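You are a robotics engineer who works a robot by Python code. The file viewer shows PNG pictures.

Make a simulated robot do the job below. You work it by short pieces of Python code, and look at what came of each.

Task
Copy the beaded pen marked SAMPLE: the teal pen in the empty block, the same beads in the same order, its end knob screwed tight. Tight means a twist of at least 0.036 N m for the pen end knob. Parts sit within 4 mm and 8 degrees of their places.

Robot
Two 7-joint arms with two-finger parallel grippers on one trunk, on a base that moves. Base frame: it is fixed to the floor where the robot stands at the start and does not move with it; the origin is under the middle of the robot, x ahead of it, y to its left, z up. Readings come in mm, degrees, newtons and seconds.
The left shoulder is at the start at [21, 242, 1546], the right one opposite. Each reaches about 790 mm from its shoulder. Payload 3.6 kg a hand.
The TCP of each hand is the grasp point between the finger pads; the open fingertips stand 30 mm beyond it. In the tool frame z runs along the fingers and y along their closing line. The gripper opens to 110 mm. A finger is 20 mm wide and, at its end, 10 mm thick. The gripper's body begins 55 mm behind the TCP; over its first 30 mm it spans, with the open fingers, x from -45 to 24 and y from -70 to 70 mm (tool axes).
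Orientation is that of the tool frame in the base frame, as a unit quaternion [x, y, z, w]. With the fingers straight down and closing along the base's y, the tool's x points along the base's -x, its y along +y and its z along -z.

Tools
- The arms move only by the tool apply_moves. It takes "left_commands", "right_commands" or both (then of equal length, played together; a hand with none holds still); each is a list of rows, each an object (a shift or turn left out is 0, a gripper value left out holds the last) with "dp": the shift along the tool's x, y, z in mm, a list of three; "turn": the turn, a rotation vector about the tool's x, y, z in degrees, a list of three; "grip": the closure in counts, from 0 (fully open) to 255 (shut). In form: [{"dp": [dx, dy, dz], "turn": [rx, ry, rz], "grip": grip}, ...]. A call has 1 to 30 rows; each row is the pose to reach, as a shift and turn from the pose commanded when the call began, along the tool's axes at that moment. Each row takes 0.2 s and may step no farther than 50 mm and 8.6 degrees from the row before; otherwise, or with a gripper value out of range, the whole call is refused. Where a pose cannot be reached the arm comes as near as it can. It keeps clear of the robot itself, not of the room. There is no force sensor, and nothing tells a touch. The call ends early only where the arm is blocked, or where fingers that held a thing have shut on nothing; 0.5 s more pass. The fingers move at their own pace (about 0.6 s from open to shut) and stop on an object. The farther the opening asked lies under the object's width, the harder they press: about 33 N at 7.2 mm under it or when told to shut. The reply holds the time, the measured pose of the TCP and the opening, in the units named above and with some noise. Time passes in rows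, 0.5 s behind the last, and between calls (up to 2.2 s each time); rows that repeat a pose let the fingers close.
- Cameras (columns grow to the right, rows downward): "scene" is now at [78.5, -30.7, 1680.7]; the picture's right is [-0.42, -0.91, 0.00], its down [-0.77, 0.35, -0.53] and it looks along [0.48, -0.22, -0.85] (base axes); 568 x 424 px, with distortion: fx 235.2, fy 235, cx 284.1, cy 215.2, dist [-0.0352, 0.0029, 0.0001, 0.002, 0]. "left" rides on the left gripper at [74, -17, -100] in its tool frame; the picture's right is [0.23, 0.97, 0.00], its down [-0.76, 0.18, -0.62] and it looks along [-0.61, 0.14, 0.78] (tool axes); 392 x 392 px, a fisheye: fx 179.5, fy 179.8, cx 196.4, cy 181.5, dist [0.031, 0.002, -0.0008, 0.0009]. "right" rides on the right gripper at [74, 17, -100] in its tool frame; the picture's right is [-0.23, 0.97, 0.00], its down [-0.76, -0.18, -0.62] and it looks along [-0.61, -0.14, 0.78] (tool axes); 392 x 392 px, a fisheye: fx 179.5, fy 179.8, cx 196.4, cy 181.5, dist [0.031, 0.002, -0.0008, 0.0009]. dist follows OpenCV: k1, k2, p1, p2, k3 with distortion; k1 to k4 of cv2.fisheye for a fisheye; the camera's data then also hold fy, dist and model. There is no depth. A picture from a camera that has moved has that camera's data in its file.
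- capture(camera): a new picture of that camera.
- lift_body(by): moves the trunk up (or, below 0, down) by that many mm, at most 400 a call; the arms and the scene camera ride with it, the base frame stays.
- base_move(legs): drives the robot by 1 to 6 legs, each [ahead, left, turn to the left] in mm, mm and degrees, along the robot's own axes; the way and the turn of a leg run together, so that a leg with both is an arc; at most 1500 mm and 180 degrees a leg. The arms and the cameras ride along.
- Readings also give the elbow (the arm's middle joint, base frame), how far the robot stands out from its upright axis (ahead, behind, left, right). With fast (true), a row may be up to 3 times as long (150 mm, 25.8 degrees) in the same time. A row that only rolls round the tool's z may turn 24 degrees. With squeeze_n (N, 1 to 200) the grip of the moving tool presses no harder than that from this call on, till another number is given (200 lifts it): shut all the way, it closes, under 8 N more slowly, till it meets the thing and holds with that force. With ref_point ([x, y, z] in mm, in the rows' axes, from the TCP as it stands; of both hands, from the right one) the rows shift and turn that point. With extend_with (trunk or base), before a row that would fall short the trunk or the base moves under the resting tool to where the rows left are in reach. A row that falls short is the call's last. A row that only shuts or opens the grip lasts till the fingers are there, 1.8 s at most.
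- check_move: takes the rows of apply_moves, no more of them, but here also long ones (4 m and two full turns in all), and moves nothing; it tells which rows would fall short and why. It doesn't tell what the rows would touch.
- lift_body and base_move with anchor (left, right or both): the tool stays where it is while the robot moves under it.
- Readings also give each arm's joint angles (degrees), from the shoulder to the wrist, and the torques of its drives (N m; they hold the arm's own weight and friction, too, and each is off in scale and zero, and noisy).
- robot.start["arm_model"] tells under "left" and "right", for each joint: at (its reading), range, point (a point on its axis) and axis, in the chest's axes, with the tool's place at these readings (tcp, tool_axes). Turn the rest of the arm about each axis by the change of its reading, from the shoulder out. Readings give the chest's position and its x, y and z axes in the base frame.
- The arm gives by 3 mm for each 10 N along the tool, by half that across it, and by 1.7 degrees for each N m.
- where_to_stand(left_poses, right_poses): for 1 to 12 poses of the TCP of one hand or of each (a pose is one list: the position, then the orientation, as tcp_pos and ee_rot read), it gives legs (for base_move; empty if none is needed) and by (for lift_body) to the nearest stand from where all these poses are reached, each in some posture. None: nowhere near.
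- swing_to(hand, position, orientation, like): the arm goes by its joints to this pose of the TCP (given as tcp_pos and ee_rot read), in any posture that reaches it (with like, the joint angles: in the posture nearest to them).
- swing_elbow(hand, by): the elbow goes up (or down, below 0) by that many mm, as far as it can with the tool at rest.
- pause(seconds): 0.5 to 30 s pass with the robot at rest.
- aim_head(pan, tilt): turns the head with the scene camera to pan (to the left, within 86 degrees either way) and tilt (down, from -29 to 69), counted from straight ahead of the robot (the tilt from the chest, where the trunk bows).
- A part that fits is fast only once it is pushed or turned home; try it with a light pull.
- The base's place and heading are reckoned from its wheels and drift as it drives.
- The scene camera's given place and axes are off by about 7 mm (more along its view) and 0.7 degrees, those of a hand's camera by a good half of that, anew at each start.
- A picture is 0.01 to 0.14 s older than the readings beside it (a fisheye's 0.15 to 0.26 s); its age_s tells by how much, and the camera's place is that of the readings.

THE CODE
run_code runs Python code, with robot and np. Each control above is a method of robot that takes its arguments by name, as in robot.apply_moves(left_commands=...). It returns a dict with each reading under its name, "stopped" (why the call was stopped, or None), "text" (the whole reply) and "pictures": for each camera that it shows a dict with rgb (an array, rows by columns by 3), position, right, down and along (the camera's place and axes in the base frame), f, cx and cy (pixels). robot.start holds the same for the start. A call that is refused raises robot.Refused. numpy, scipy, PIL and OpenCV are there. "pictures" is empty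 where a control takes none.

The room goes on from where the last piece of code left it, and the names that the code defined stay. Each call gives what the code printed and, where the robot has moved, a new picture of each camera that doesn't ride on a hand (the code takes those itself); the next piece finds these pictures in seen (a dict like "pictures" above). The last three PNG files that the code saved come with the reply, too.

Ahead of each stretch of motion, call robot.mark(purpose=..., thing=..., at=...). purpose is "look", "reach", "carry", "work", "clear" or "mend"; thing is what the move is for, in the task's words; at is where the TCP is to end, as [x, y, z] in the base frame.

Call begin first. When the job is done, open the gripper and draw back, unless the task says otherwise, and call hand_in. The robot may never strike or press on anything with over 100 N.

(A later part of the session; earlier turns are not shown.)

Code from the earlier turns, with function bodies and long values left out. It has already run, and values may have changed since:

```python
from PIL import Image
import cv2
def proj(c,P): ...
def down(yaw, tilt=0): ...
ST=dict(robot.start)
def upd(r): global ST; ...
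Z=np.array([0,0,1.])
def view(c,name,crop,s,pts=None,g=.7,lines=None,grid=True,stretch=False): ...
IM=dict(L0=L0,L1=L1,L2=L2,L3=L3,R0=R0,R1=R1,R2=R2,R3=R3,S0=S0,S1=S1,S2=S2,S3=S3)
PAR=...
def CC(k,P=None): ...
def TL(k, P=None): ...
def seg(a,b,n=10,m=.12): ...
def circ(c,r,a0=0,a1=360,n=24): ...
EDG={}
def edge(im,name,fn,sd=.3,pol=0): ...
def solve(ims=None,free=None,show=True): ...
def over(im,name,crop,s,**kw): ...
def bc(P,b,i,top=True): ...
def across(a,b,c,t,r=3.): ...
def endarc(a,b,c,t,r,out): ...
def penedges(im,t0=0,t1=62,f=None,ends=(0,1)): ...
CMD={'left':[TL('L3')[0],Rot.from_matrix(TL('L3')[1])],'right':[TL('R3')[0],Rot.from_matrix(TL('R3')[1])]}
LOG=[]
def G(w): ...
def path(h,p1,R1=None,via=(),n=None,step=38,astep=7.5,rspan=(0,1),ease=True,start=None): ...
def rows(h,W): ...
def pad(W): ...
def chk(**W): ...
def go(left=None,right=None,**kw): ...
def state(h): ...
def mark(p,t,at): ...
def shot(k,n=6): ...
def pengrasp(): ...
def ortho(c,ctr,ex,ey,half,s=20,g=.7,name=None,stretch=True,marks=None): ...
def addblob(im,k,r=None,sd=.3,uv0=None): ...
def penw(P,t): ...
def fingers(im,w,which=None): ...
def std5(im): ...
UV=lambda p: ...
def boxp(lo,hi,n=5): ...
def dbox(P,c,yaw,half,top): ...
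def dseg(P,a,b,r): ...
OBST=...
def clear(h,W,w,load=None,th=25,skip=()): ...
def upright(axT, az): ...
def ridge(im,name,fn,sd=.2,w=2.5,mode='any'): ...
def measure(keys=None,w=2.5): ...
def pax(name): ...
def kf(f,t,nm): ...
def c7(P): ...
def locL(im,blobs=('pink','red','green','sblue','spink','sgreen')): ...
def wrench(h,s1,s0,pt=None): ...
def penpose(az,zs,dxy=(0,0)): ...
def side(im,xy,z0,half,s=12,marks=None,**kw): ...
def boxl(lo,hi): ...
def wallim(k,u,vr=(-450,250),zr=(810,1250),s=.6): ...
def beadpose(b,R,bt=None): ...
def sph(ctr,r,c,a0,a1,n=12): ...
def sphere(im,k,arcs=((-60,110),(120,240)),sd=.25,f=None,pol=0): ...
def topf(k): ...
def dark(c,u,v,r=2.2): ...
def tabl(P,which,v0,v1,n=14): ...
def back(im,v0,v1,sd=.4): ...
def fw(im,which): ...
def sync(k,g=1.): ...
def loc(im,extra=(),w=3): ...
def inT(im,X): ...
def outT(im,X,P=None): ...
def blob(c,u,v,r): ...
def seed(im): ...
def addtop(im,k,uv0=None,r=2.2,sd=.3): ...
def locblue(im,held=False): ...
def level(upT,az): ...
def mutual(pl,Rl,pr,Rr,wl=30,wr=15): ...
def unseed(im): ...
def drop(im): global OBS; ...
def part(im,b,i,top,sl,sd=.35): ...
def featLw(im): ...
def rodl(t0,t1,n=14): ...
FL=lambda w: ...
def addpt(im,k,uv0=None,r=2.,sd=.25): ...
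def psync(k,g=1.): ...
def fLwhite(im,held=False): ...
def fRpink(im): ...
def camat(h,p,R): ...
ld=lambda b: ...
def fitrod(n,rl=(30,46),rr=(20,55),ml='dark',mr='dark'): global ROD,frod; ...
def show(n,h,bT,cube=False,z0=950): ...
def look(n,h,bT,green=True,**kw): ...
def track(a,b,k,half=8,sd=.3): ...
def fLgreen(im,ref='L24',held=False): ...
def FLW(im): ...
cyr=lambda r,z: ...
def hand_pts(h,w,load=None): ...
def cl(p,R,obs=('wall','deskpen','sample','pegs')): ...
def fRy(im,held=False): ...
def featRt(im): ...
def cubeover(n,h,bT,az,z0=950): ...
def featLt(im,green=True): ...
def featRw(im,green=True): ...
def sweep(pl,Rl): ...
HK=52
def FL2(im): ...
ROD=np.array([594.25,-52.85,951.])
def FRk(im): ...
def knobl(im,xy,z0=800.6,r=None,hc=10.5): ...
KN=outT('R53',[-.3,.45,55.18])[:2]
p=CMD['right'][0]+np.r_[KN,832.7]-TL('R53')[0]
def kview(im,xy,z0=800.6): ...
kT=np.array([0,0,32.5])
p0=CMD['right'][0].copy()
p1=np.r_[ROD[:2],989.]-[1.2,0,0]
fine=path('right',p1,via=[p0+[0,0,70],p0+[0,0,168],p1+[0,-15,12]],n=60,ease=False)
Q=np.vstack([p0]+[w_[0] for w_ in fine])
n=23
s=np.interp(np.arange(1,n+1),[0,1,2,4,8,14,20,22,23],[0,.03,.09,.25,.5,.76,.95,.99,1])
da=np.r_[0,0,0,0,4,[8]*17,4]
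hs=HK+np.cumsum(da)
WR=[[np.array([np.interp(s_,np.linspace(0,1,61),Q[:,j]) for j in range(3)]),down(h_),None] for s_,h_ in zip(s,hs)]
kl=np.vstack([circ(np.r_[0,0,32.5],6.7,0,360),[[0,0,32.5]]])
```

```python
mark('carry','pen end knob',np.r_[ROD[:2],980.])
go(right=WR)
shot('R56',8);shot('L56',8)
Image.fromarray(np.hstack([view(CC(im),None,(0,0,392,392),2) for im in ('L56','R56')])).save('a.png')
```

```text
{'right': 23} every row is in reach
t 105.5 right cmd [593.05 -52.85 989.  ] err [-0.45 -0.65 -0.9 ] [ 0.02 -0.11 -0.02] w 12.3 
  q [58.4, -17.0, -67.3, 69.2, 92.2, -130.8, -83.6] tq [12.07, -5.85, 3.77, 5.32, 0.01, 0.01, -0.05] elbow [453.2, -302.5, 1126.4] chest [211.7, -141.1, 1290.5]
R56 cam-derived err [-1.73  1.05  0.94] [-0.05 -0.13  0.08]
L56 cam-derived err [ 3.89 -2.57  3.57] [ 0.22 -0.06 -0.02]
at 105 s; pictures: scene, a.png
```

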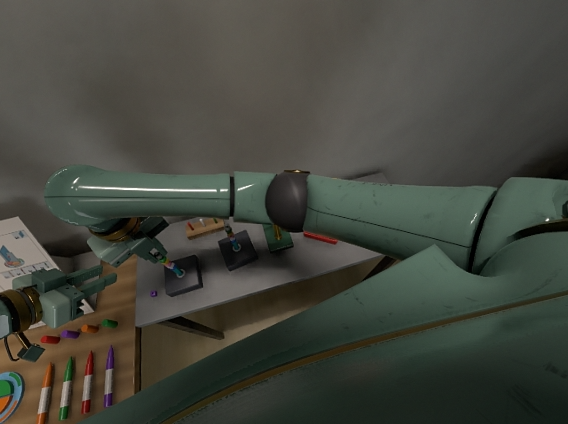

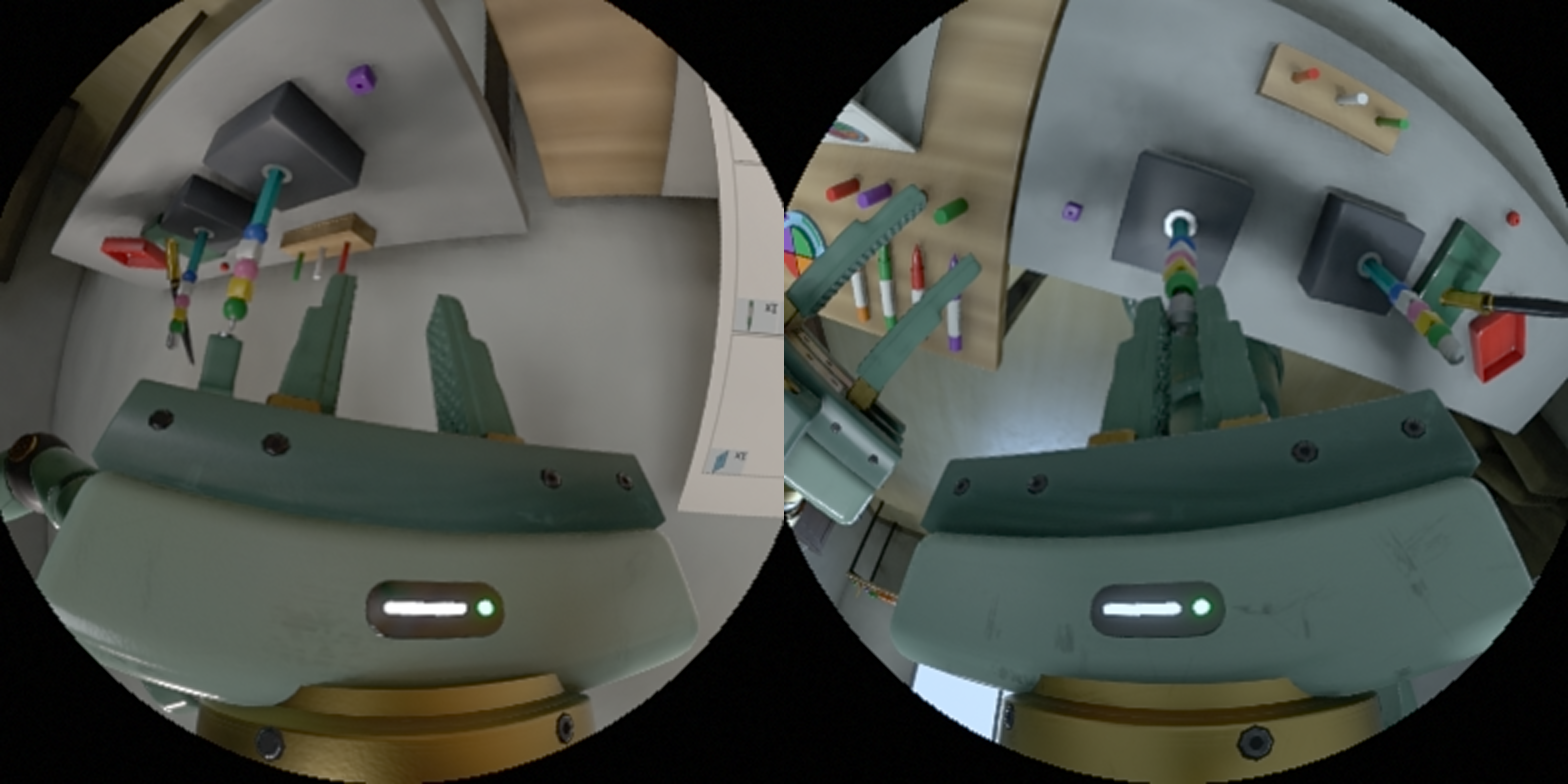

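```python
def occl(im):
    c=CC(im);w=IM[im]['w'];m=np.zeros((392,392),np.uint8);p,R=TL(im)
    def fill(P):
        cv2.fillConvexPoly(m,cv2.convexHull(proj(c,P).round().astype(np.int32)),1)
    for b in ([-11,w/2,-55],[11,w/2+15,10]),([-11,-w/2-15,-55],[11,-w/2,10]),([-10,w/2,10],[10,w/2+10,30]),([-10,-w/2-10,10],[10,-w/2,30]):fill(p+boxp(*b,5)@R.T)
    cv2.fillPoly(m,[np.array([[60,392],[60,265],[80,226],[325,190],[350,235],[392,392]],np.int32)],1)
    for xy in (ROD[:2],[579.2,-207]):
        fill(np.vstack([circ(np.r_[xy,z],5.5,0,360) for z in (835,880)]));fill(np.vstack([circ(np.r_[xy,z],9,0,360) for z in (884,962)]))
    return cv2.dilate(m,np.ones((5,5),np.uint8))
def FA(im):
    m=occl(im);c=CC(im)
    def vis(P):
        q=np.atleast_2d(proj(c,P)).round().astype(int);ok=(np.hypot(q[:,0]-196,q[:,1]-181)<190)&(q.min(1)>4)&(q.max(1)<387);return ok&(m[np.clip(q[:,1],0,391),np.clip(q[:,0],0,391)]==0)
    def add(name,fn,sd,pol=0):
        ok=vis(fn(PAR,im,c));i=0;k=0
        while i<len(ok):
            j=i
            while j<len(ok) and ok[j]:j+=1
            if j-i>=4:edge(im,f'{name}_{k}',lambda P,im,c,i=i,j=j:fn(P,im,c)[i:j],sd,pol);k+=1
            i=j+1
    for b,k in enumerate(('hole','shole')):
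        add(f'ring{b}',lambda P,im,c,k=k:circ(P[k],P['blk'][3],0,345),.15 if b==0 else .25,-1)
        for i in range(4):
            a,d=bc(PAR,b,i),bc(PAR,b,(i+1)%4);nrm=(a+d)[:2]/2-PAR[k][:2];s=(c['position']-a)[:2]@nrm/np.linalg.norm(nrm)
            if s<-3:add(f'b{b}t{i}',lambda P,im,c,b=b,i=i:seg(bc(P,b,i),bc(P,b,(i+1)%4),14),.35)
            elif s>15 and not(b==1 and i==2):add(f'b{b}b{i}',lambda P,im,c,b=b,i=i:seg(bc(P,b,i,0),bc(P,b,(i+1)%4,0),14),.7)
    P=PAR['purple'][:3];X=P+(c['position']-P)*(836-P[2])/(c['position'][2]-P[2])
    if vis(P+8*np.vstack([np.eye(3),-np.eye(3)])).all() and OBST['block'](X[None])[0]>8:addblob(im,'purple',sd=.6)
    measure([im],3.5);solve([im],['n'+im],show=False)
def kshow(n,z0=950,L='L56'):
    a=f'R{n}';B=outT(a,kT);print('knob bottom',B,'minus rod top',B-ROD);A=[];w=IM[a]['w']
    for im in (f'L{n}',a):
        c=CC(im);d=ROD-c['position'];d[2]=0;d/=np.linalg.norm(d);ex=np.cross(d,Z)
        def pl(X):
            v=X-c['position'];q=c['position']+v*((ROD-c['position'])@d)/(v@d);return (q-ROD)@ex,q[2]-z0
        I=side(im,ROD[:2],z0,(18,25),s=20,marks=[pl(B),pl(B+[0,0,16]),pl(ROD),pl(ROD-[0,0,13])])
        A.append(I)
    Image.fromarray(np.hstack(A)).save('a.png');return B
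def klook(n,**kw):
    shot(f'R{n}',8);shot(f'L{n}',8);FL2(f'L{n}');loc(f'L{n}',w=2.5);FA(f'R{n}');loc(f'R{n}',w=2.5);return kshow(n,**kw)
FL2('L56');loc('L56',w=2.5);FA('R56');loc('R56',w=2.5);B=kshow(56)
over('R56','b.png',(120,50,350,190),5);
```

```text
L56 purple blob off [-1.13  2.34]
cost 13.7
nL56 [-1.35  3.69 -0.88  0.02 -0.   -0.  ] +- [0.65 0.79 0.77 0.12 0.13 0.13]
('L56', 'b0t0') (8, np.float64(0.24), np.float64(0.45))
('L56', 'b0t2') (10, np.float64(-0.41), np.float64(0.33))
('L56', 'b1t2') (7, np.float64(0.03), np.float64(0.65))
L56 vis-cmd [2.54 1.14 2.66] [ 0.25 -0.06 -0.02]
R56 purple blob off [-0.88  1.62]
cost 13.6
nR56 [ 1.58 -1.84 -1.96 -0.07 -0.11 -0.31] +- [0.68 0.62 0.54 0.13 0.15 0.11]
('R56', 'b0b3_0') (10, np.float64(-1.4), np.float64(0.04))
('R56', 'b1b3_0') (11, np.float64(0.16), np.float64(0.63))
R56 vis-cmd [ 0.02 -0.5  -1.16] [-0.12 -0.24 -0.23]
knob bottom [593.2  -53.42 955.34] minus rod top [-1.05 -0.57  4.34]
at 105 s; pictures: a.png, b.png
```

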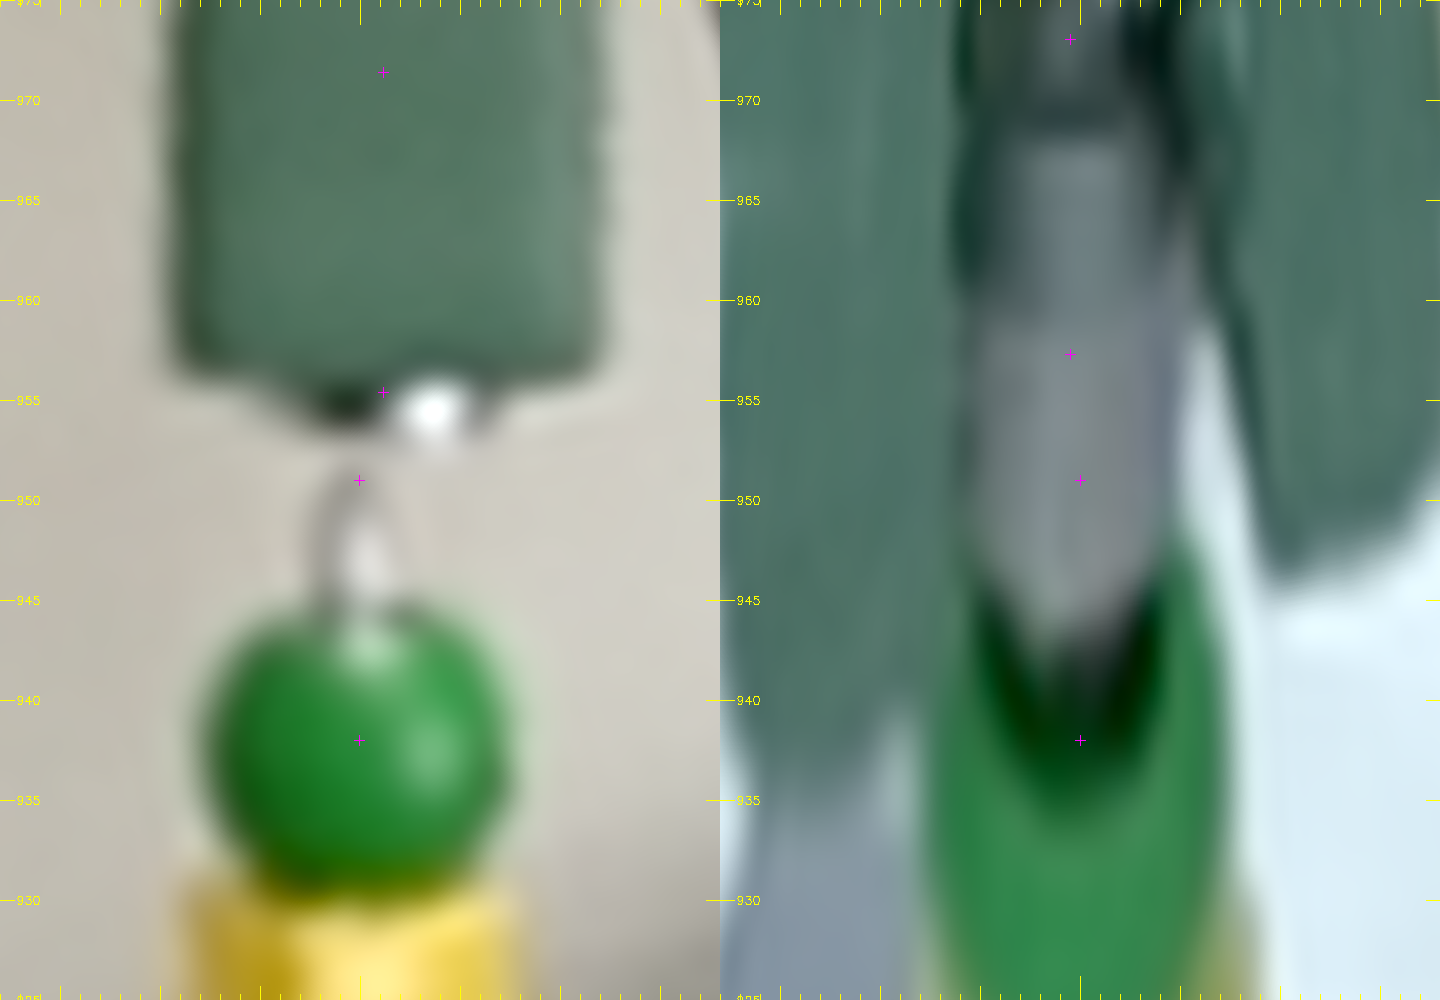

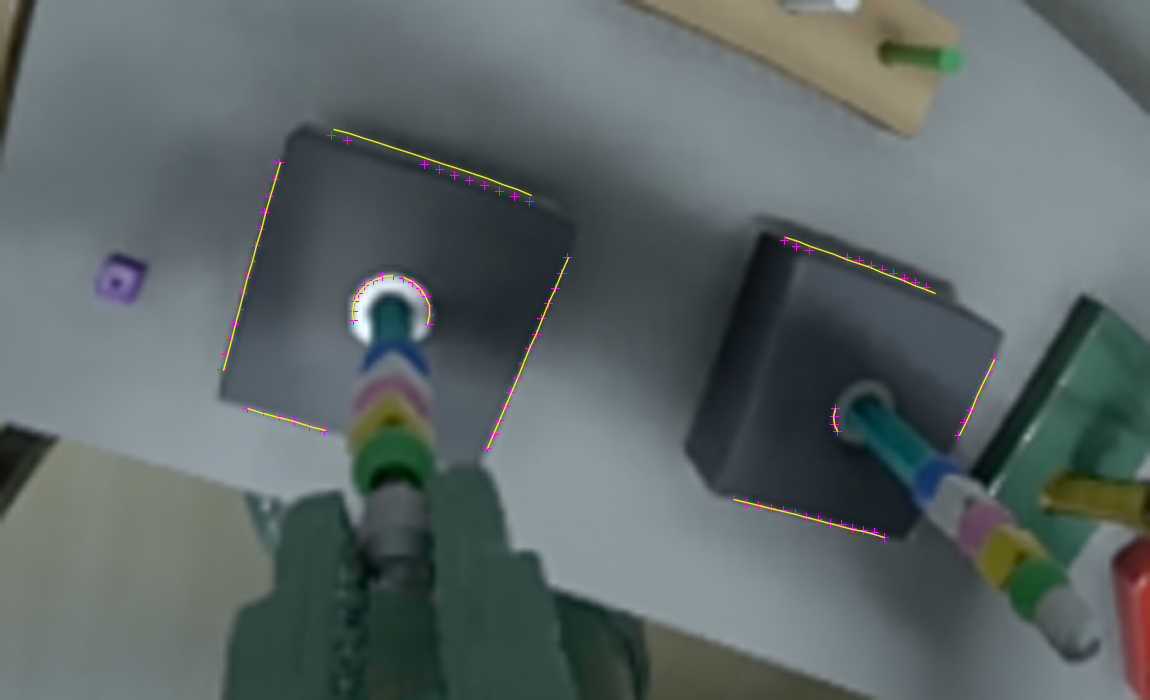

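```python
S56=dict(ST)
p0=CMD['right'][0];p=p0+[1.15,.4,-5.3]
go(right=path('right',p,via=[p0+[1.15,.4,-1]],n=4))
print(wrench('right',ST,S56,kT))
S57=dict(ST)
B=klook(57)
```

```text
{'right': 4} every row is in reach
t 106.7 right cmd [594.2  -52.45 983.7 ] err [ 1.9   0.65 -0.8 ] [-0.1  -0.13 -0.02] w 12.3 
  q [58.2, -17.4, -67.3, 67.7, 90.7, -129.4, -85.2] tq [12.01, -6.49, 4.1, 4.81, -0.01, 0.12, -0.12] elbow [450.9, -301.1, 1129.1] chest [211.7, -140.9, 1290.5]
(array([-0.55, -0.9 ,  0.37]), array([-0.07, -0.39,  0.29, -0.57,  0.  , -0.02, -0.07]))
R57 cam-derived err [0.88 1.74 0.31] [-0.08 -0.22 -0.11]
L57 cam-derived err [ 3.9  -2.56  3.58] [ 0.22 -0.06 -0.02]
L57 purple blob off [-1.04  2.25]
cost 20.1
nL57 [-1.3   2.97 -0.85  0.13 -0.06 -0.02] +- [0.65 0.81 0.8  0.13 0.14 0.13]
('L57', 'b0t0') (9, np.float64(-0.06), np.float64(0.54))
('L57', 'b0t2') (10, np.float64(-0.45), np.float64(0.29))
('L57', 'b1t2') (8, np.float64(-0.43), np.float64(0.95))
L57 vis-cmd [2.58 0.43 2.61] [ 0.35 -0.11 -0.04]
R57 purple blob off [-1.21 -0.22]
cost 12.6
nR57 [ 0.26 -1.69 -0.94 -0.07  0.    0.22] +- [0.58 0.59 0.51 0.12 0.13 0.1 ]
('R57', 'b0b3_0') (11, np.float64(-1.2), np.float64(0.48))
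('R57', 'b1b3_0') (9, np.float64(-0.08), np.float64(0.72))
R57 vis-cmd [ 1.15 -0.36 -0.62] [-0.15 -0.22  0.11]
knob bottom [595.48 -52.89 950.58] minus rod top [ 1.23 -0.04 -0.42]
at 107 s; pictures: scene, a.png
```

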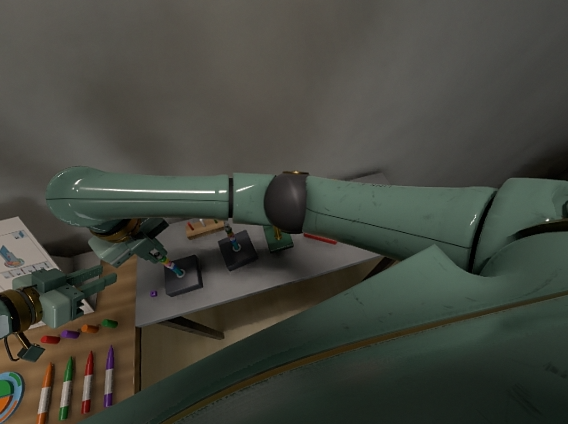

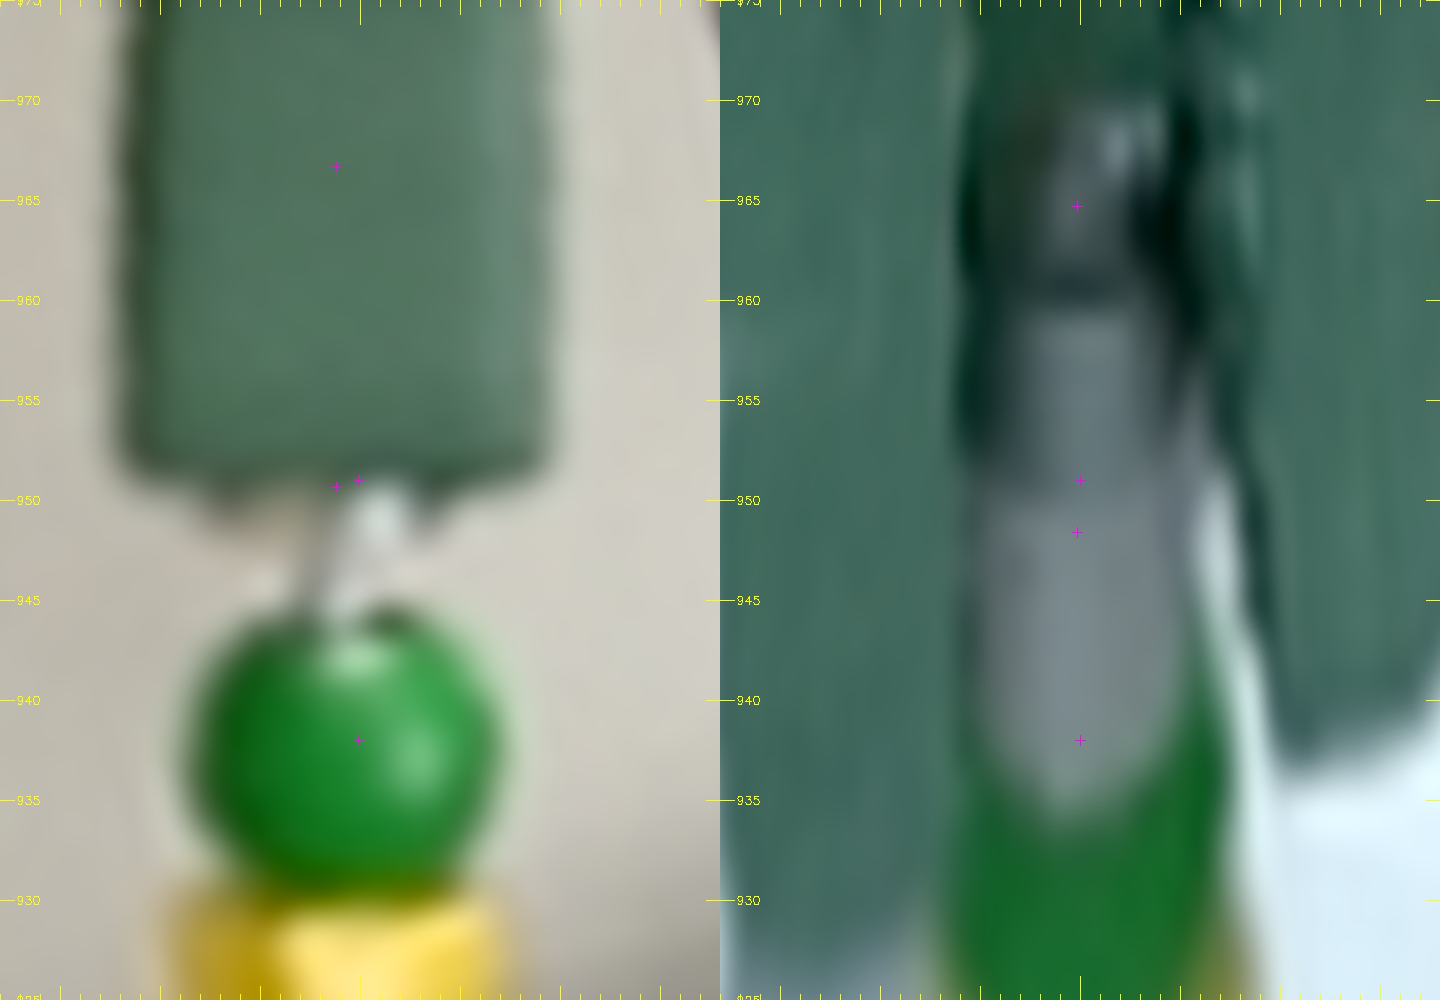

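```python
def fixL(n,ref='L56'):
    k=f'L{n}';a,b=IM[ref],IM[k]
    sh=cv2.phaseCorrelate(a['rgbf'][20:140,130:270].mean(2).astype(np.float64),b['rgbf'][20:140,130:270].mean(2).astype(np.float64),cv2.createHanningWindow((140,120),cv2.CV_64F));print('left picture shift',np.round(sh[0],2))
    for f in a:
        if f not in ('rgb','rgbf'):b[f]=a[f]
    PAR['n'+k]=PAR['n'+ref].copy()
def klook(n,**kw):
    shot(f'R{n}',8);shot(f'L{n}',8);fixL(n);FA(f'R{n}')
    for k in [k for k in EDG if k[0]==f'R{n}' and k[1][2]=='b']:EDG.pop(k)
    loc(f'R{n}',w=2.5);return kshow(n,**kw)
fixL(57)
p0=CMD['right'][0];p=p0+[-.8,0,-3]
go(right=path('right',p,n=3))
print(wrench('right',ST,S57,kT))
S58=dict(ST)
B=klook(58)
```

```text
left picture shift [ 0.09 -0.02]
{'right': 3} every row is in reach
t 107.9 right cmd [593.4  -52.45 980.7 ] err [ 2.3   1.05 -0.9 ] [ 0.02 -0.11 -0.13] w 12.3 
  q [57.9, -17.4, -67.5, 67.6, 90.2, -128.9, -85.6] tq [11.53, -7.01, 4.1, 4.97, -0.25, 0.03, -0.11] elbow [450.8, -301.2, 1128.7] chest [211.7, -141.0, 1290.5]
(array([-1.1 , -0.19,  0.46]), array([-0.68, -0.79, -0.06,  0.32, -0.04, -0.05,  0.01]))
R58 cam-derived err [-0.15  1.64  0.69] [-0.09 -0.09 -0.04]
L58 cam-derived err [ 3.8  -2.46  3.58] [ 0.22 -0.06 -0.02]
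left picture shift [ 0.12 -0.04]
R58 purple blob off [-1.28  0.32]
cost 5.2
nR58 [ 1.39 -1.48 -1.65 -0.03 -0.04  0.12] +- [0.58 0.59 0.58 0.12 0.13 0.12]
R58 vis-cmd [ 1.31 -0.06 -1.01] [-0.12 -0.13  0.08]
knob bottom [594.78 -52.57 947.2 ] minus rod top [ 0.53  0.28 -3.8 ]
at 108 s; pictures: scene, a.png
```

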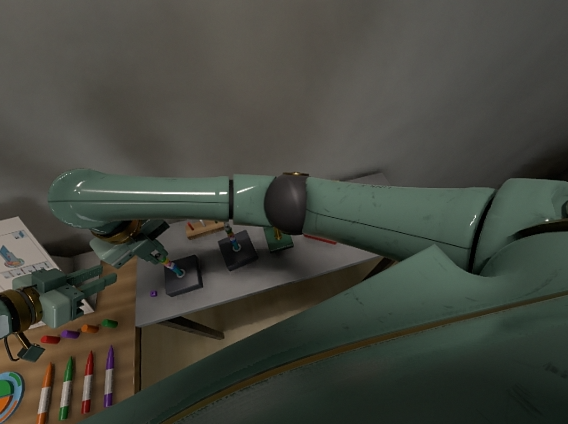

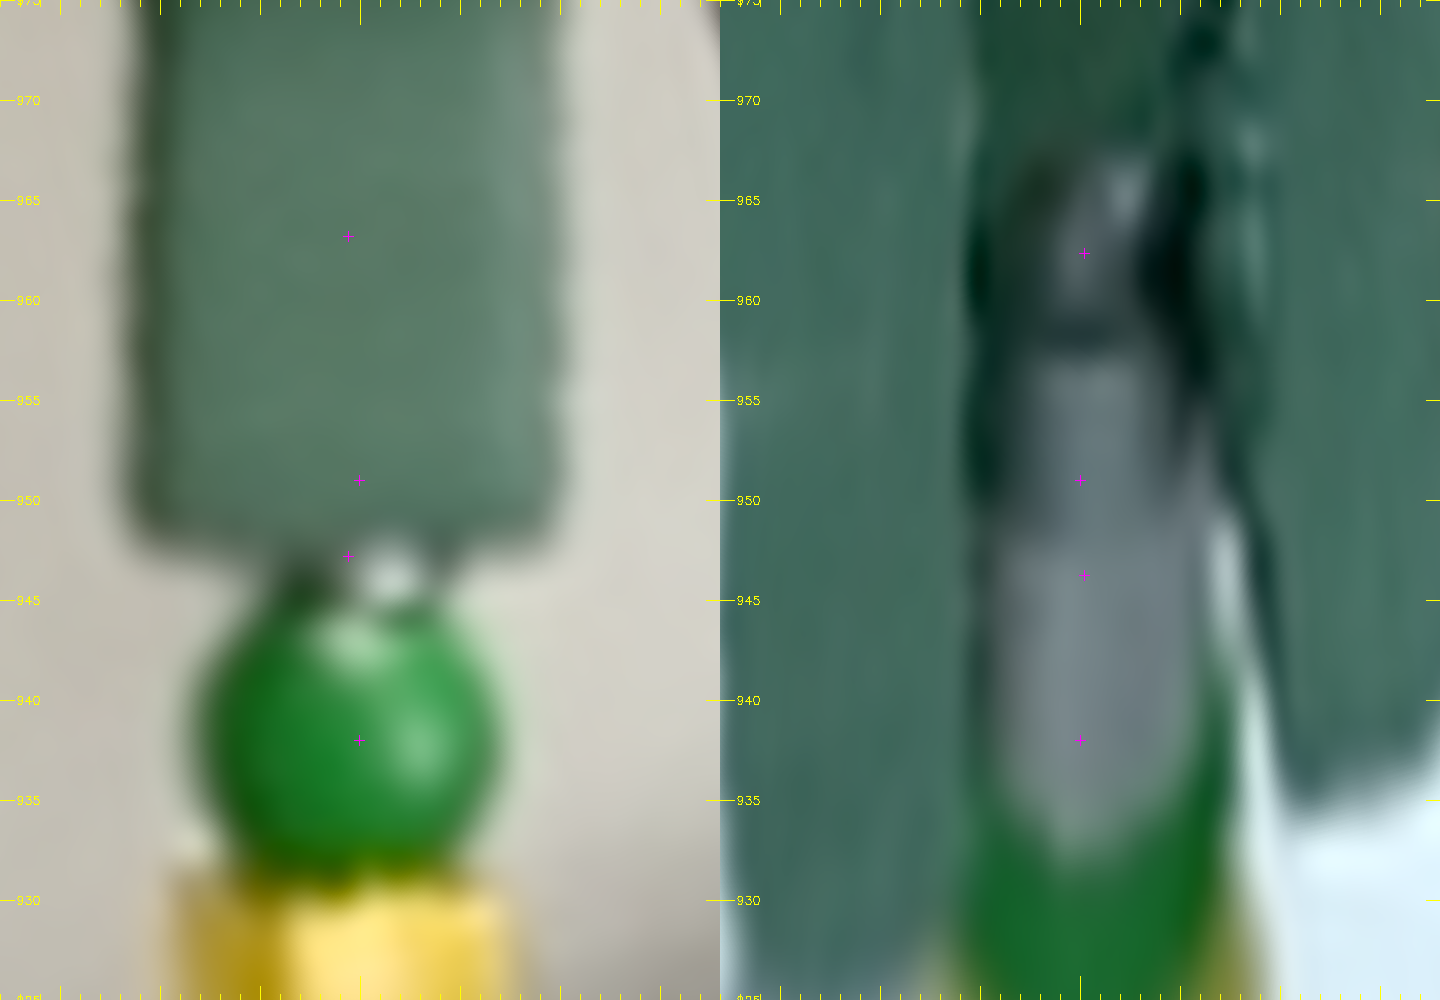

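```python
HD=196.
def roll(deg,dp=(0,0,0),pre=None,post=None,step=20,**kw):
    """clockwise (seen from above) for deg>0; dp in base axes; pre/post: extra rows (dp,grip)"""
    global HD
    p0,R=CMD['right'];n=int(np.ceil(abs(deg)/step));Rw_=[];d0=np.zeros(3)
    def row(d,a,g=None):
        r={'dp':[float(x) for x in R.inv().apply(d)],'turn':[0.,0.,float(a)]}
        if g is not None:r['grip']=int(g)
        Rw_.append(r)
    for d,g in pre or []:d0=np.array(d,float);row(d0,0,g)
    for i in range(1,n+1):row(d0+np.array(dp)*i/n,deg*i/n)
    d1=d0+np.array(dp)
    for g in post or []:row(d1,deg,g)
    t=robot.check_move(right_commands=Rw_)['text'];print(len(Rw_),t);assert t.startswith('every row')
    r=upd(robot.apply_moves(right_commands=Rw_,**kw));HD-=deg;CMD['right']=[p0+d1,down(HD)]
    LOG.append((dict(ST),{h:list(CMD[h]) for h in CMD}));state('right');print('heading',HD,'stopped',r['stopped']);return r
r=robot.capture(camera='right');print([k for k in r]);print(r['text'][:600])
mark('work','pen end knob',np.r_[ROD[:2],977.5])
roll(100,(0,0,-.4),pre=[((-.4,-.2,-1.3),None)])
print(wrench('right',ST,S57,kT))
S59=dict(ST)
B=klook(59)
```

```text
['stopped', 'text', 'taken', 'pictures']
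taken
6 every row is in reach
t 109.6 right cmd [593.   -52.65 979.  ] err [1.1  0.75 0.2 ] [ 0.09 -0.08  0.  ] w 12.3 
  q [57.4, -17.4, -67.0, 67.6, 89.6, -129.0, 14.2] tq [10.46, -6.47, 3.21, 4.46, 0.17, 0.2, -0.12] elbow [449.8, -299.7, 1127.6] chest [211.0, -141.2, 1289.5]
heading 96.0 stopped None
(array([ 0.9 , -0.22,  2.98]), array([-0.2 , -0.33, -0.22,  0.16, -0.02, -0.02,  0.  ]))
R59 cam-derived err [1.46 3.34 1.77] [ 0.11 -0.17 -0.05]
L59 cam-derived err [ 2.81 -1.54  3.04] [ 0.3  -0.05  0.05]
left picture shift [ 0.3 -0. ]
cost 33.9
nR59 [ 2.49 -3.39 -1.37 -0.09 -0.07  2.44] +- [0.88 0.7  0.49 0.15 0.17 0.39]
('R59', 'ring1_0') (4, np.float64(0.06), np.float64(0.56))
R59 vis-cmd [0.89 0.08 0.29] [ 0.02 -0.24  2.39]
knob bottom [594.03 -52.56 946.79] minus rod top [-0.22  0.29 -4.21]
at 110 s; pictures: scene, a.png
```

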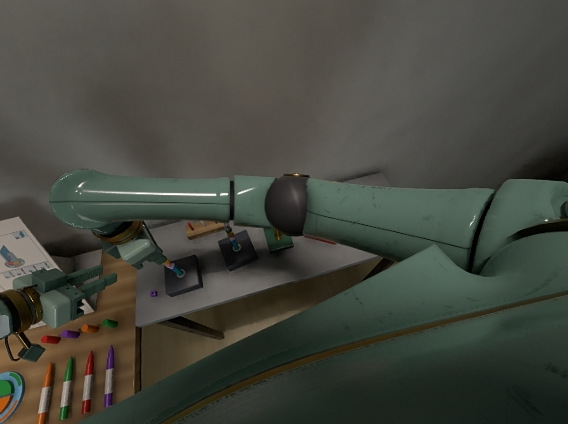

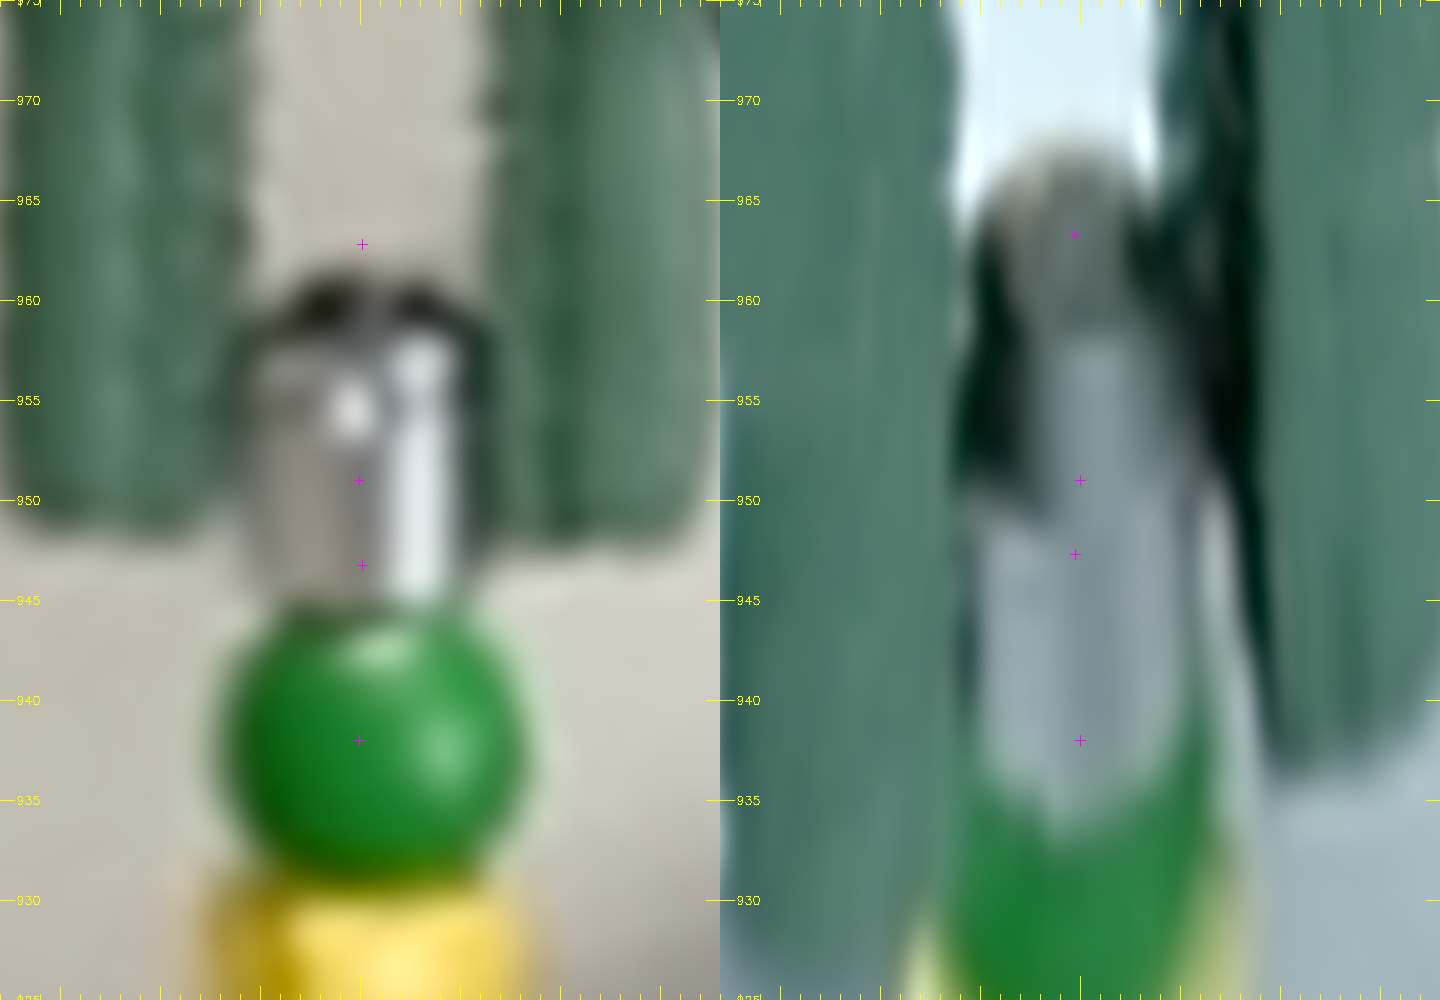

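```python
B=klook(60)
a=over('R60',None,(90,30,300,190),4)
c=CC('L60');b=view(c,None,(60,20,220,180),4,lines=[proj(c,seg(bc(PAR,0,i,t_),bc(PAR,0,(i+1)%4,t_),10,0)) for i,t_ in ((0,1),(1,1),(2,1),(3,1),(1,0),(2,0))])
Image.fromarray(np.hstack([a,b])).save('b.png')
d=(IM['L60']['rgbf']/IM['L60']['rgbf'][20:120,90:200].mean()-IM['L58']['rgbf']/IM['L58']['rgbf'][20:120,90:200].mean())[20:180,60:220]
Image.fromarray(cv2.resize(np.clip(128+d*300,0,255).astype(np.uint8),None,fx=5,fy=5)).save('c.png')
```

```text
R60 cam-derived err [1.46 3.34 1.77] [ 0.11 -0.17 -0.05]
L60 cam-derived err [ 2.81 -1.54  3.04] [ 0.3  -0.05  0.05]
left picture shift [ 0.27 -0.03]
cost 32.1
nR60 [ 1.93 -3.31 -1.82 -0.05 -0.08  1.99] +- [0.91 0.67 0.53 0.14 0.17 0.45]
('R60', 'b0t1_0') (14, np.float64(-0.12), np.float64(0.42))
('R60', 'ring1_0') (3, np.float64(0.22), np.float64(0.64))
R60 vis-cmd [ 0.93  0.17 -0.11] [ 0.06 -0.25  1.94]
knob bottom [594.07 -52.44 946.39] minus rod top [-0.18  0.41 -4.61]
at 110 s; pictures: a.png, b.png, c.png
```

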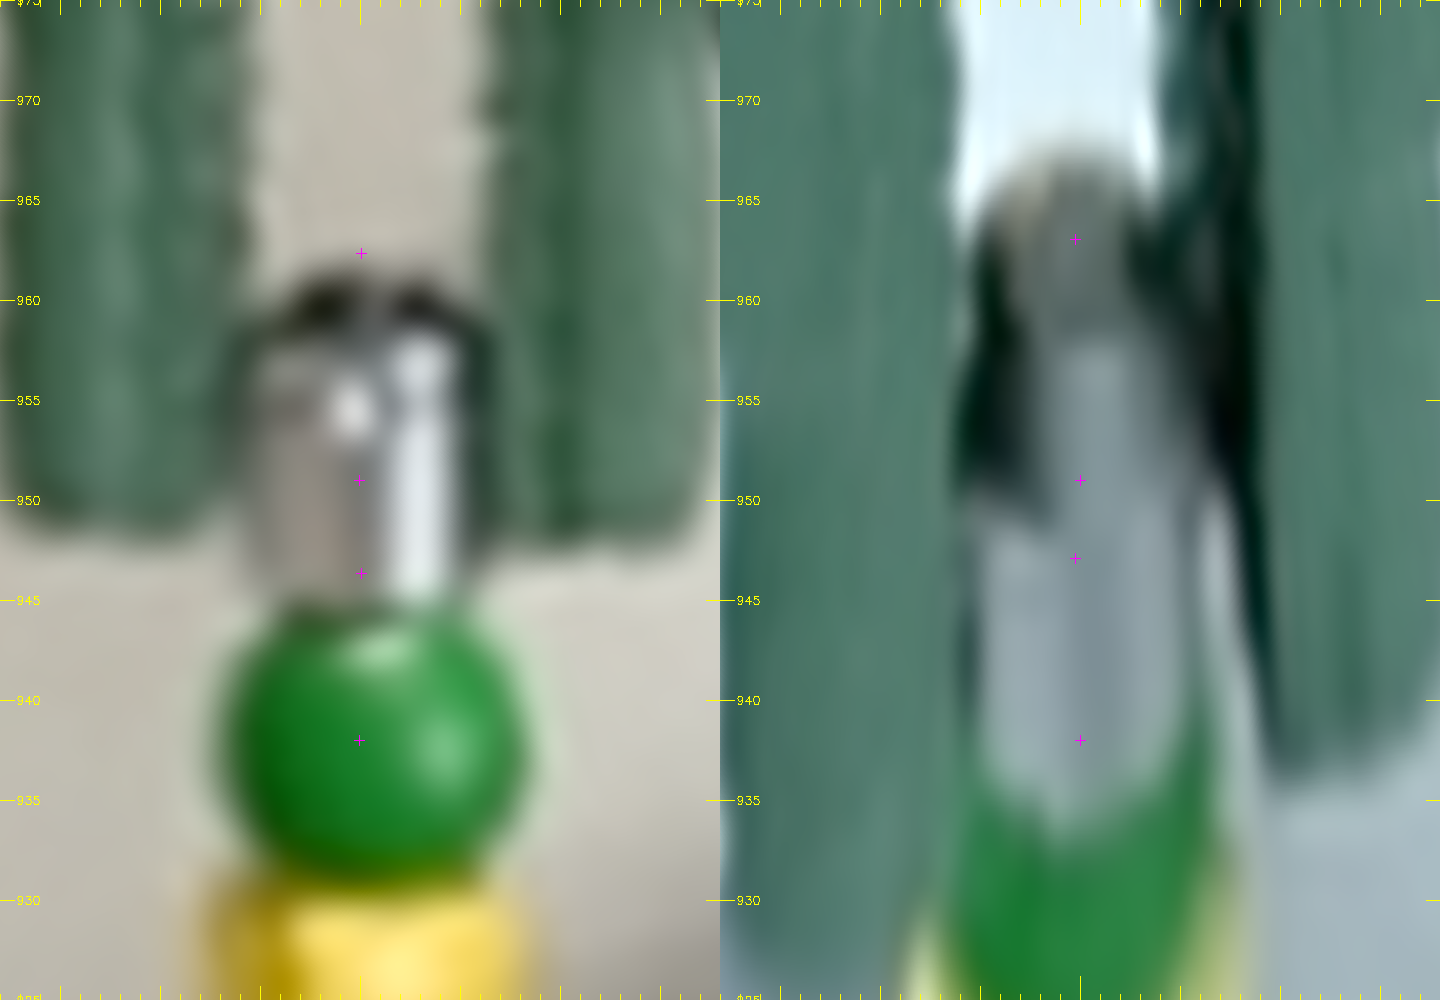

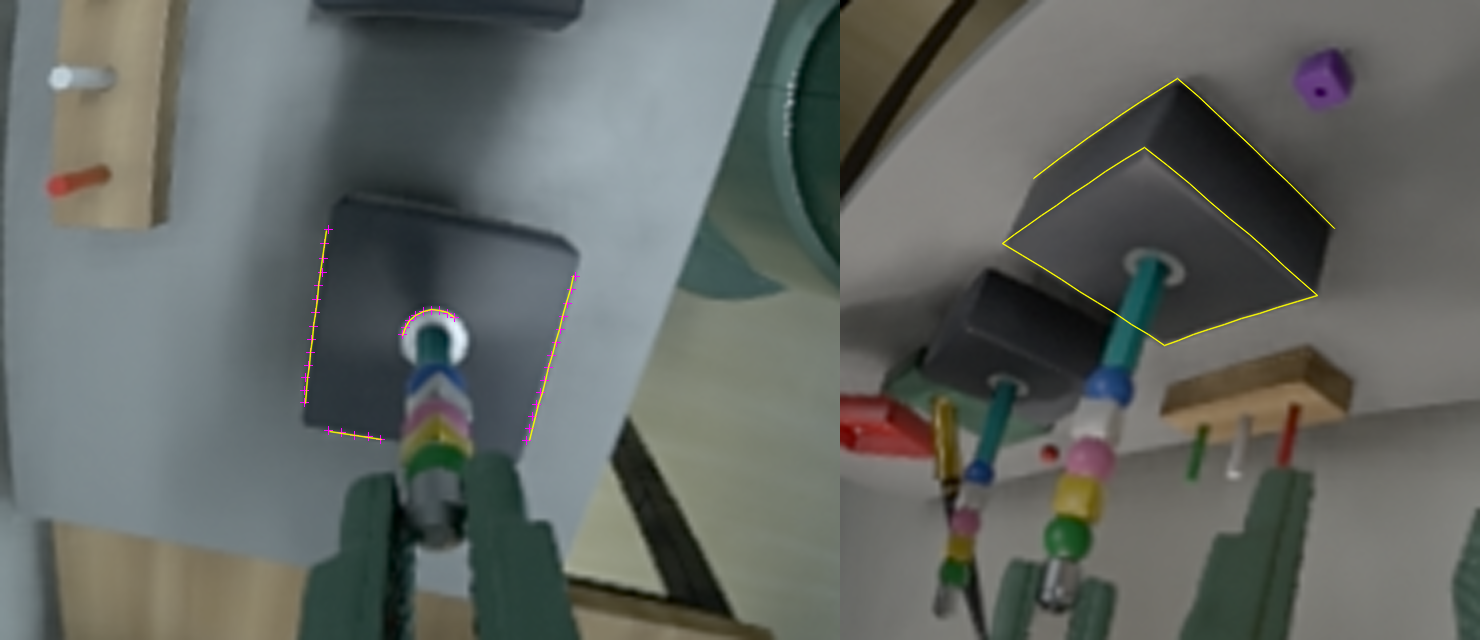

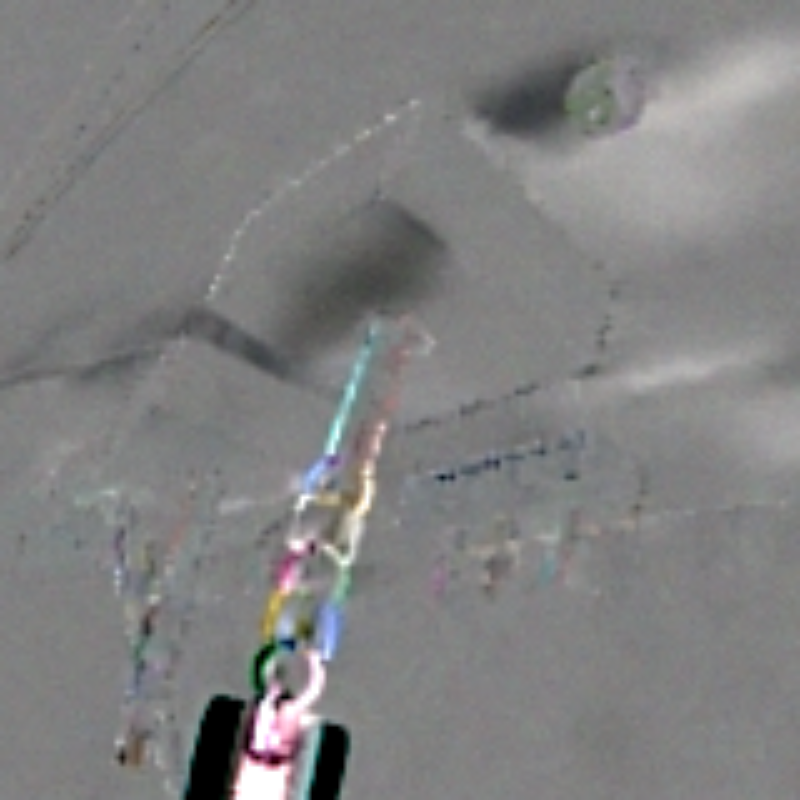

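```python
pq=None
for s_,c_ in LOG:
    q=s_['right_joint angles'][6];ql=s_['left_joint angles'][6]
    print(s_['t'],'R q7',q,'tq',s_['right_joint torques'][4:],'| L q7',ql,'tq',s_['left_joint torques'][4:])
print(robot.start['text'][:2500])
```

```text
15.7 R q7 57.7 tq [-0.02, 0.12, -0.1] | L q7 117.3 tq [0.51, 0.47, -0.03]
16.8 R q7 57.6 tq [-0.03, 0.06, -0.07] | L q7 112.3 tq [0.61, 0.38, -0.04]
17.5 R q7 57.6 tq [-0.04, 0.1, -0.08] | L q7 111.8 tq [0.58, 0.18, 0.01]
22.3 R q7 57.6 tq [-0.03, 0.07, -0.11] | L q7 10.6 tq [0.06, 0.76, 0.02]
23.5 R q7 57.6 tq [-0.08, 0.13, -0.1] | L q7 5.4 tq [-0.03, -0.58, -0.02]
24.8 R q7 57.6 tq [-0.03, 0.09, -0.08] | L q7 32.4 tq [-0.11, 0.73, -0.1]
25.8 R q7 57.6 tq [-0.06, 0.13, -0.09] | L q7 31.3 tq [-0.02, 0.43, -0.05]
26.6 R q7 57.6 tq [-0.03, 0.07, -0.08] | L q7 31.0 tq [0.41, -0.71, -0.05]
28.2 R q7 57.7 tq [-0.03, 0.08, -0.09] | L q7 31.4 tq [-0.02, 0.63, 0.07]
28.8 R q7 57.6 tq [-0.03, 0.08, -0.08] | L q7 31.5 tq [-0.1, 0.62, 0.0]
29.3 R q7 57.6 tq [-0.04, 0.14, -0.12] | L q7 31.2 tq [-0.04, 0.47, -0.03]
30.6 R q7 57.7 tq [-0.02, -0.01, -0.05] | L q7 31.2 tq [-0.06, 0.53, 0.01]
31.2 R q7 57.7 tq [-0.03, 0.1, -0.08] | L q7 31.2 tq [-0.08, 0.66, 0.04]
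33.4 R q7 46.2 tq [-0.1, 0.25, -0.09] | L q7 34.9 tq [-0.15, 0.69, -0.1]
34.5 R q7 44.5 tq [-0.12, 0.32, -0.12] | L q7 34.9 tq [-0.08, 0.72, -0.08]
34.9 R q7 44.4 tq [-0.13, 0.28, -0.1] | L q7 34.9 tq [-0.04, 0.7, 0.0]
35.4 R q7 44.2 tq [-0.08, 0.32, -0.13] | L q7 34.9 tq [-0.09, 0.66, 0.02]
36.7 R q7 44.2 tq [-0.09, 0.22, -0.07] | L q7 34.9 tq [-0.14, 0.67, -0.02]
41.9 R q7 104.0 tq [-0.3, -0.01, -0.03] | L q7 34.9 tq [-0.05, 0.77, -0.07]
42.6 R q7 103.0 tq [-0.4, 0.11, -0.12] | L q7 34.9 tq [-0.08, 0.69, -0.07]
43.5 R q7 102.4 tq [-0.33, 0.07, -0.09] | L q7 34.9 tq [-0.1, 0.7, -0.06]
44.9 R q7 95.6 tq [-0.3, 0.09, -0.11] | L q7 34.9 tq [-0.12, 0.72, -0.06]
45.6 R q7 95.3 tq [-0.27, 0.08, -0.1] | L q7 34.9 tq [-0.1, 0.7, -0.06]
48.9 R q7 79.8 tq [-0.31, 0.03, -0.02] | L q7 22.8 tq [-0.06, 0.44, 0.02]
49.8 R q7 78.3 tq [-0.33, 0.15, -0.06] | L q7 20.4 tq [-0.01, 0.27, -0.05]
50.9 R q7 78.2 tq [-0.27, 0.12, -0.07] | L q7 19.9 tq [-0.01, 0.55, -0.07]
52.7 R q7 78.0 tq [-0.27, 0.11, -0.09] | L q7 19.9 tq [0.0, 0.55, -0.06]
55.5 R q7 126.4 tq [-0.36, -0.03, -0.13] | L q7 64.7 tq [0.0, 0.22, 0.0]
56.4 R q7 126.4 tq [-0.34, -0.07, -0.1] | L q7 63.5 tq [-0.15, 0.32, -0.02]
57.1 R q7 126.4 tq [-0.31, -0.06, -0.09] | L q7 63.5 tq [-0.15, 0.35, -0.07]
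58.1 R q7 126.4 tq [-0.32, -0.06, -0.07] | L q7 62.5 tq [-0.15, 0.4, -0.07]
59.3 R q7 126.4 tq [-0.34, -0.06, -0.09] | L q7 55.9 tq [-0.08, 0.26, -0.03]
60.0 R q7 126.4 tq [-0.3, -0.07, -0.08] | L q7 55.9 tq [-0.05, 0.2, 0.02]
62.7 R q7 126.4 tq [-0.36, -0.05, -0.11] | L q7 39.1 tq [0.0, 0.28, 0.0]
63.7 R q7 126.4 tq [-0.36, -0.04, -0.11] | L q7 37.0 tq [-0.01, 0.16, 0.02]
64.7 R q7 126.4 tq [-0.32, -0.07, -0.07] | L q7 36.9 tq [0.06, 0.29, -0.03]
66.8 R q7 103.3 tq [-0.39, 0.05, -0.11] | L q7 36.3 tq [0.04, 0.38, 0.0]
67.6 R q7 102.8 tq [-0.37, 0.08, -0.11] | L q7 36.3 tq [0.0, 0.43, -0.05]
68.4 R q7 101.7 tq [-0.39, 0.06, -0.13] | L q7 36.3 tq [0.01, 0.44, -0.09]
69.6 R q7 96.9 tq [-0.24, 0.13, -0.12] | L q7 36.3 tq [-0.03, 0.46, -0.01]
70.1 R q7 96.8 tq [-0.26, -0.02, -0.05] | L q7 36.3 tq [0.03, 0.5, 0.0]
73.7 R q7 61.3 tq [-0.31, 0.24, -0.03] | L q7 36.3 tq [0.03, 0.45, -0.02]
75.1 R q7 57.7 tq [-0.3, 0.14, -0.05] | L q7 36.3 tq [0.01, 0.42, -0.04]
76.6 R q7 57.7 tq [-0.11, 0.17, -0.14] | L q7 36.3 tq [0.02, 0.43, -0.03]
79.6 R q7 62.1 tq [-0.14, 0.12, -0.04] | L q7 36.3 tq [-0.02, 0.4, -0.05]
80.3 R q7 62.3 tq [-0.2, 0.21, -0.09] | L q7 36.3 tq [0.01, 0.39, 0.0]
80.9 R q7 62.1 tq [-0.24, 0.23, -0.12] | L q7 36.3 tq [0.0, 0.38, -0.03]
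82.1 R q7 61.3 tq [-0.24, 0.24, -0.1] | L q7 36.3 tq [0.05, 0.4, -0.07]
83.7 R q7 58.1 tq [-0.13, 0.08, -0.04] | L q7 36.3 tq [-0.04, 0.45, -0.05]
86.4 R q7 126.7 tq [-0.23, -0.03, -0.13] | L q7 36.3 tq [-0.04, 0.37, 0.0]
88.3 R q7 126.6 tq [-0.38, -0.03, -0.12] | L q7 64.3 tq [-0.13, 0.39, -0.08]
89.1 R q7 126.6 tq [-0.31, -0.08, -0.08] | L q7 64.4 tq [-0.09, 0.37, 0.0]
90.5 R q7 126.6 tq [-0.34, -0.06, -0.09] | L q7 63.2 tq [-0.04, 0.33, -0.01]
91.6 R q7 126.6 tq [-0.31, -0.07, -0.07] | L q7 61.3 tq [-0.05, 0.33, -0.03]
94.4 R q7 126.6 tq [-0.31, -0.1, -0.07] | L q7 -1.8 tq [0.17, 0.74, -0.04]
97.7 R q7 37.9 tq [-0.04, 0.02, -0.04] | L q7 -1.6 tq [0.14, 0.75, -0.12]
98.9 R q7 34.1 tq [-0.13, 0.1, -0.13] | L q7 -1.6 tq [0.14, 0.77, -0.07]
100.4 R q7 33.8 tq [-0.12, 0.13, -0.12] | L q7 -1.6 tq [0.14, 0.76, -0.02]
105.5 R q7 -83.6 tq [0.01, 0.01, -0.05] | L q7 -1.7 tq [0.11, 0.71, -0.06]
106.7 R q7 -85.2 tq [-0.01, 0.12, -0.12] | L q7 -1.7 tq [0.12, 0.75, 0.01]
107.9 R q7 -85.6 tq [-0.25, 0.03, -0.11] | L q7 -1.7 tq [0.09, 0.7, -0.07]
109.6 R q7 14.2 tq [0.17, 0.2, -0.12] | L q7 -1.8 tq [0.1, 0.65, -0.04]
t: 0.0
left_tcp_pos: [431.4, 445.8, 1157.5]
left_ee_rot: [0.0, 1.0, 0.0, 0.0]
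left_grip_width: 110.0
left_joint angles: [31.7, 3.2, 36.4, 79.3, 112.8, 135.5, 91.1]
left_joint torques: [12.73, 4.81, -2.6, 7.11, 0.12, 0.17, -0.08]
left_elbow: [202.7, 278.0, 1295.2]
right_tcp_pos: [354.2, -291.3, 1150.7]
right_ee_rot: [0.0, 1.0, 0.0, -0.001]
right_grip_width: 110.2
right_joint angles: [7.9, -5.4, 13.5, 109.7, 59.3, -156.2, 51.0]
right_joint torques: [7.31, 0.31, -0.98, 6.5, -0.04, 0.04, -0.08]
right_elbow: [90.4, -220.0, 1242.4]
trunk travel left (down, up): [-659.0, 104.0]
robot x, y, heading: [2.7, 2.2, -0.0]
stands out: [483.0, 270.0, 516.0, 361.0]
chest position: [1.4, -0.2, 1545.0]
chest axes: [[1.0, 0.0, -0.0029], [0.0, 1.0, -0.0001], [0.0029, 0.0001, 1.0]]
head pan, tilt: [-24.8, 57.7]
at 110 s; pictures: none, as the robot has not moved
```

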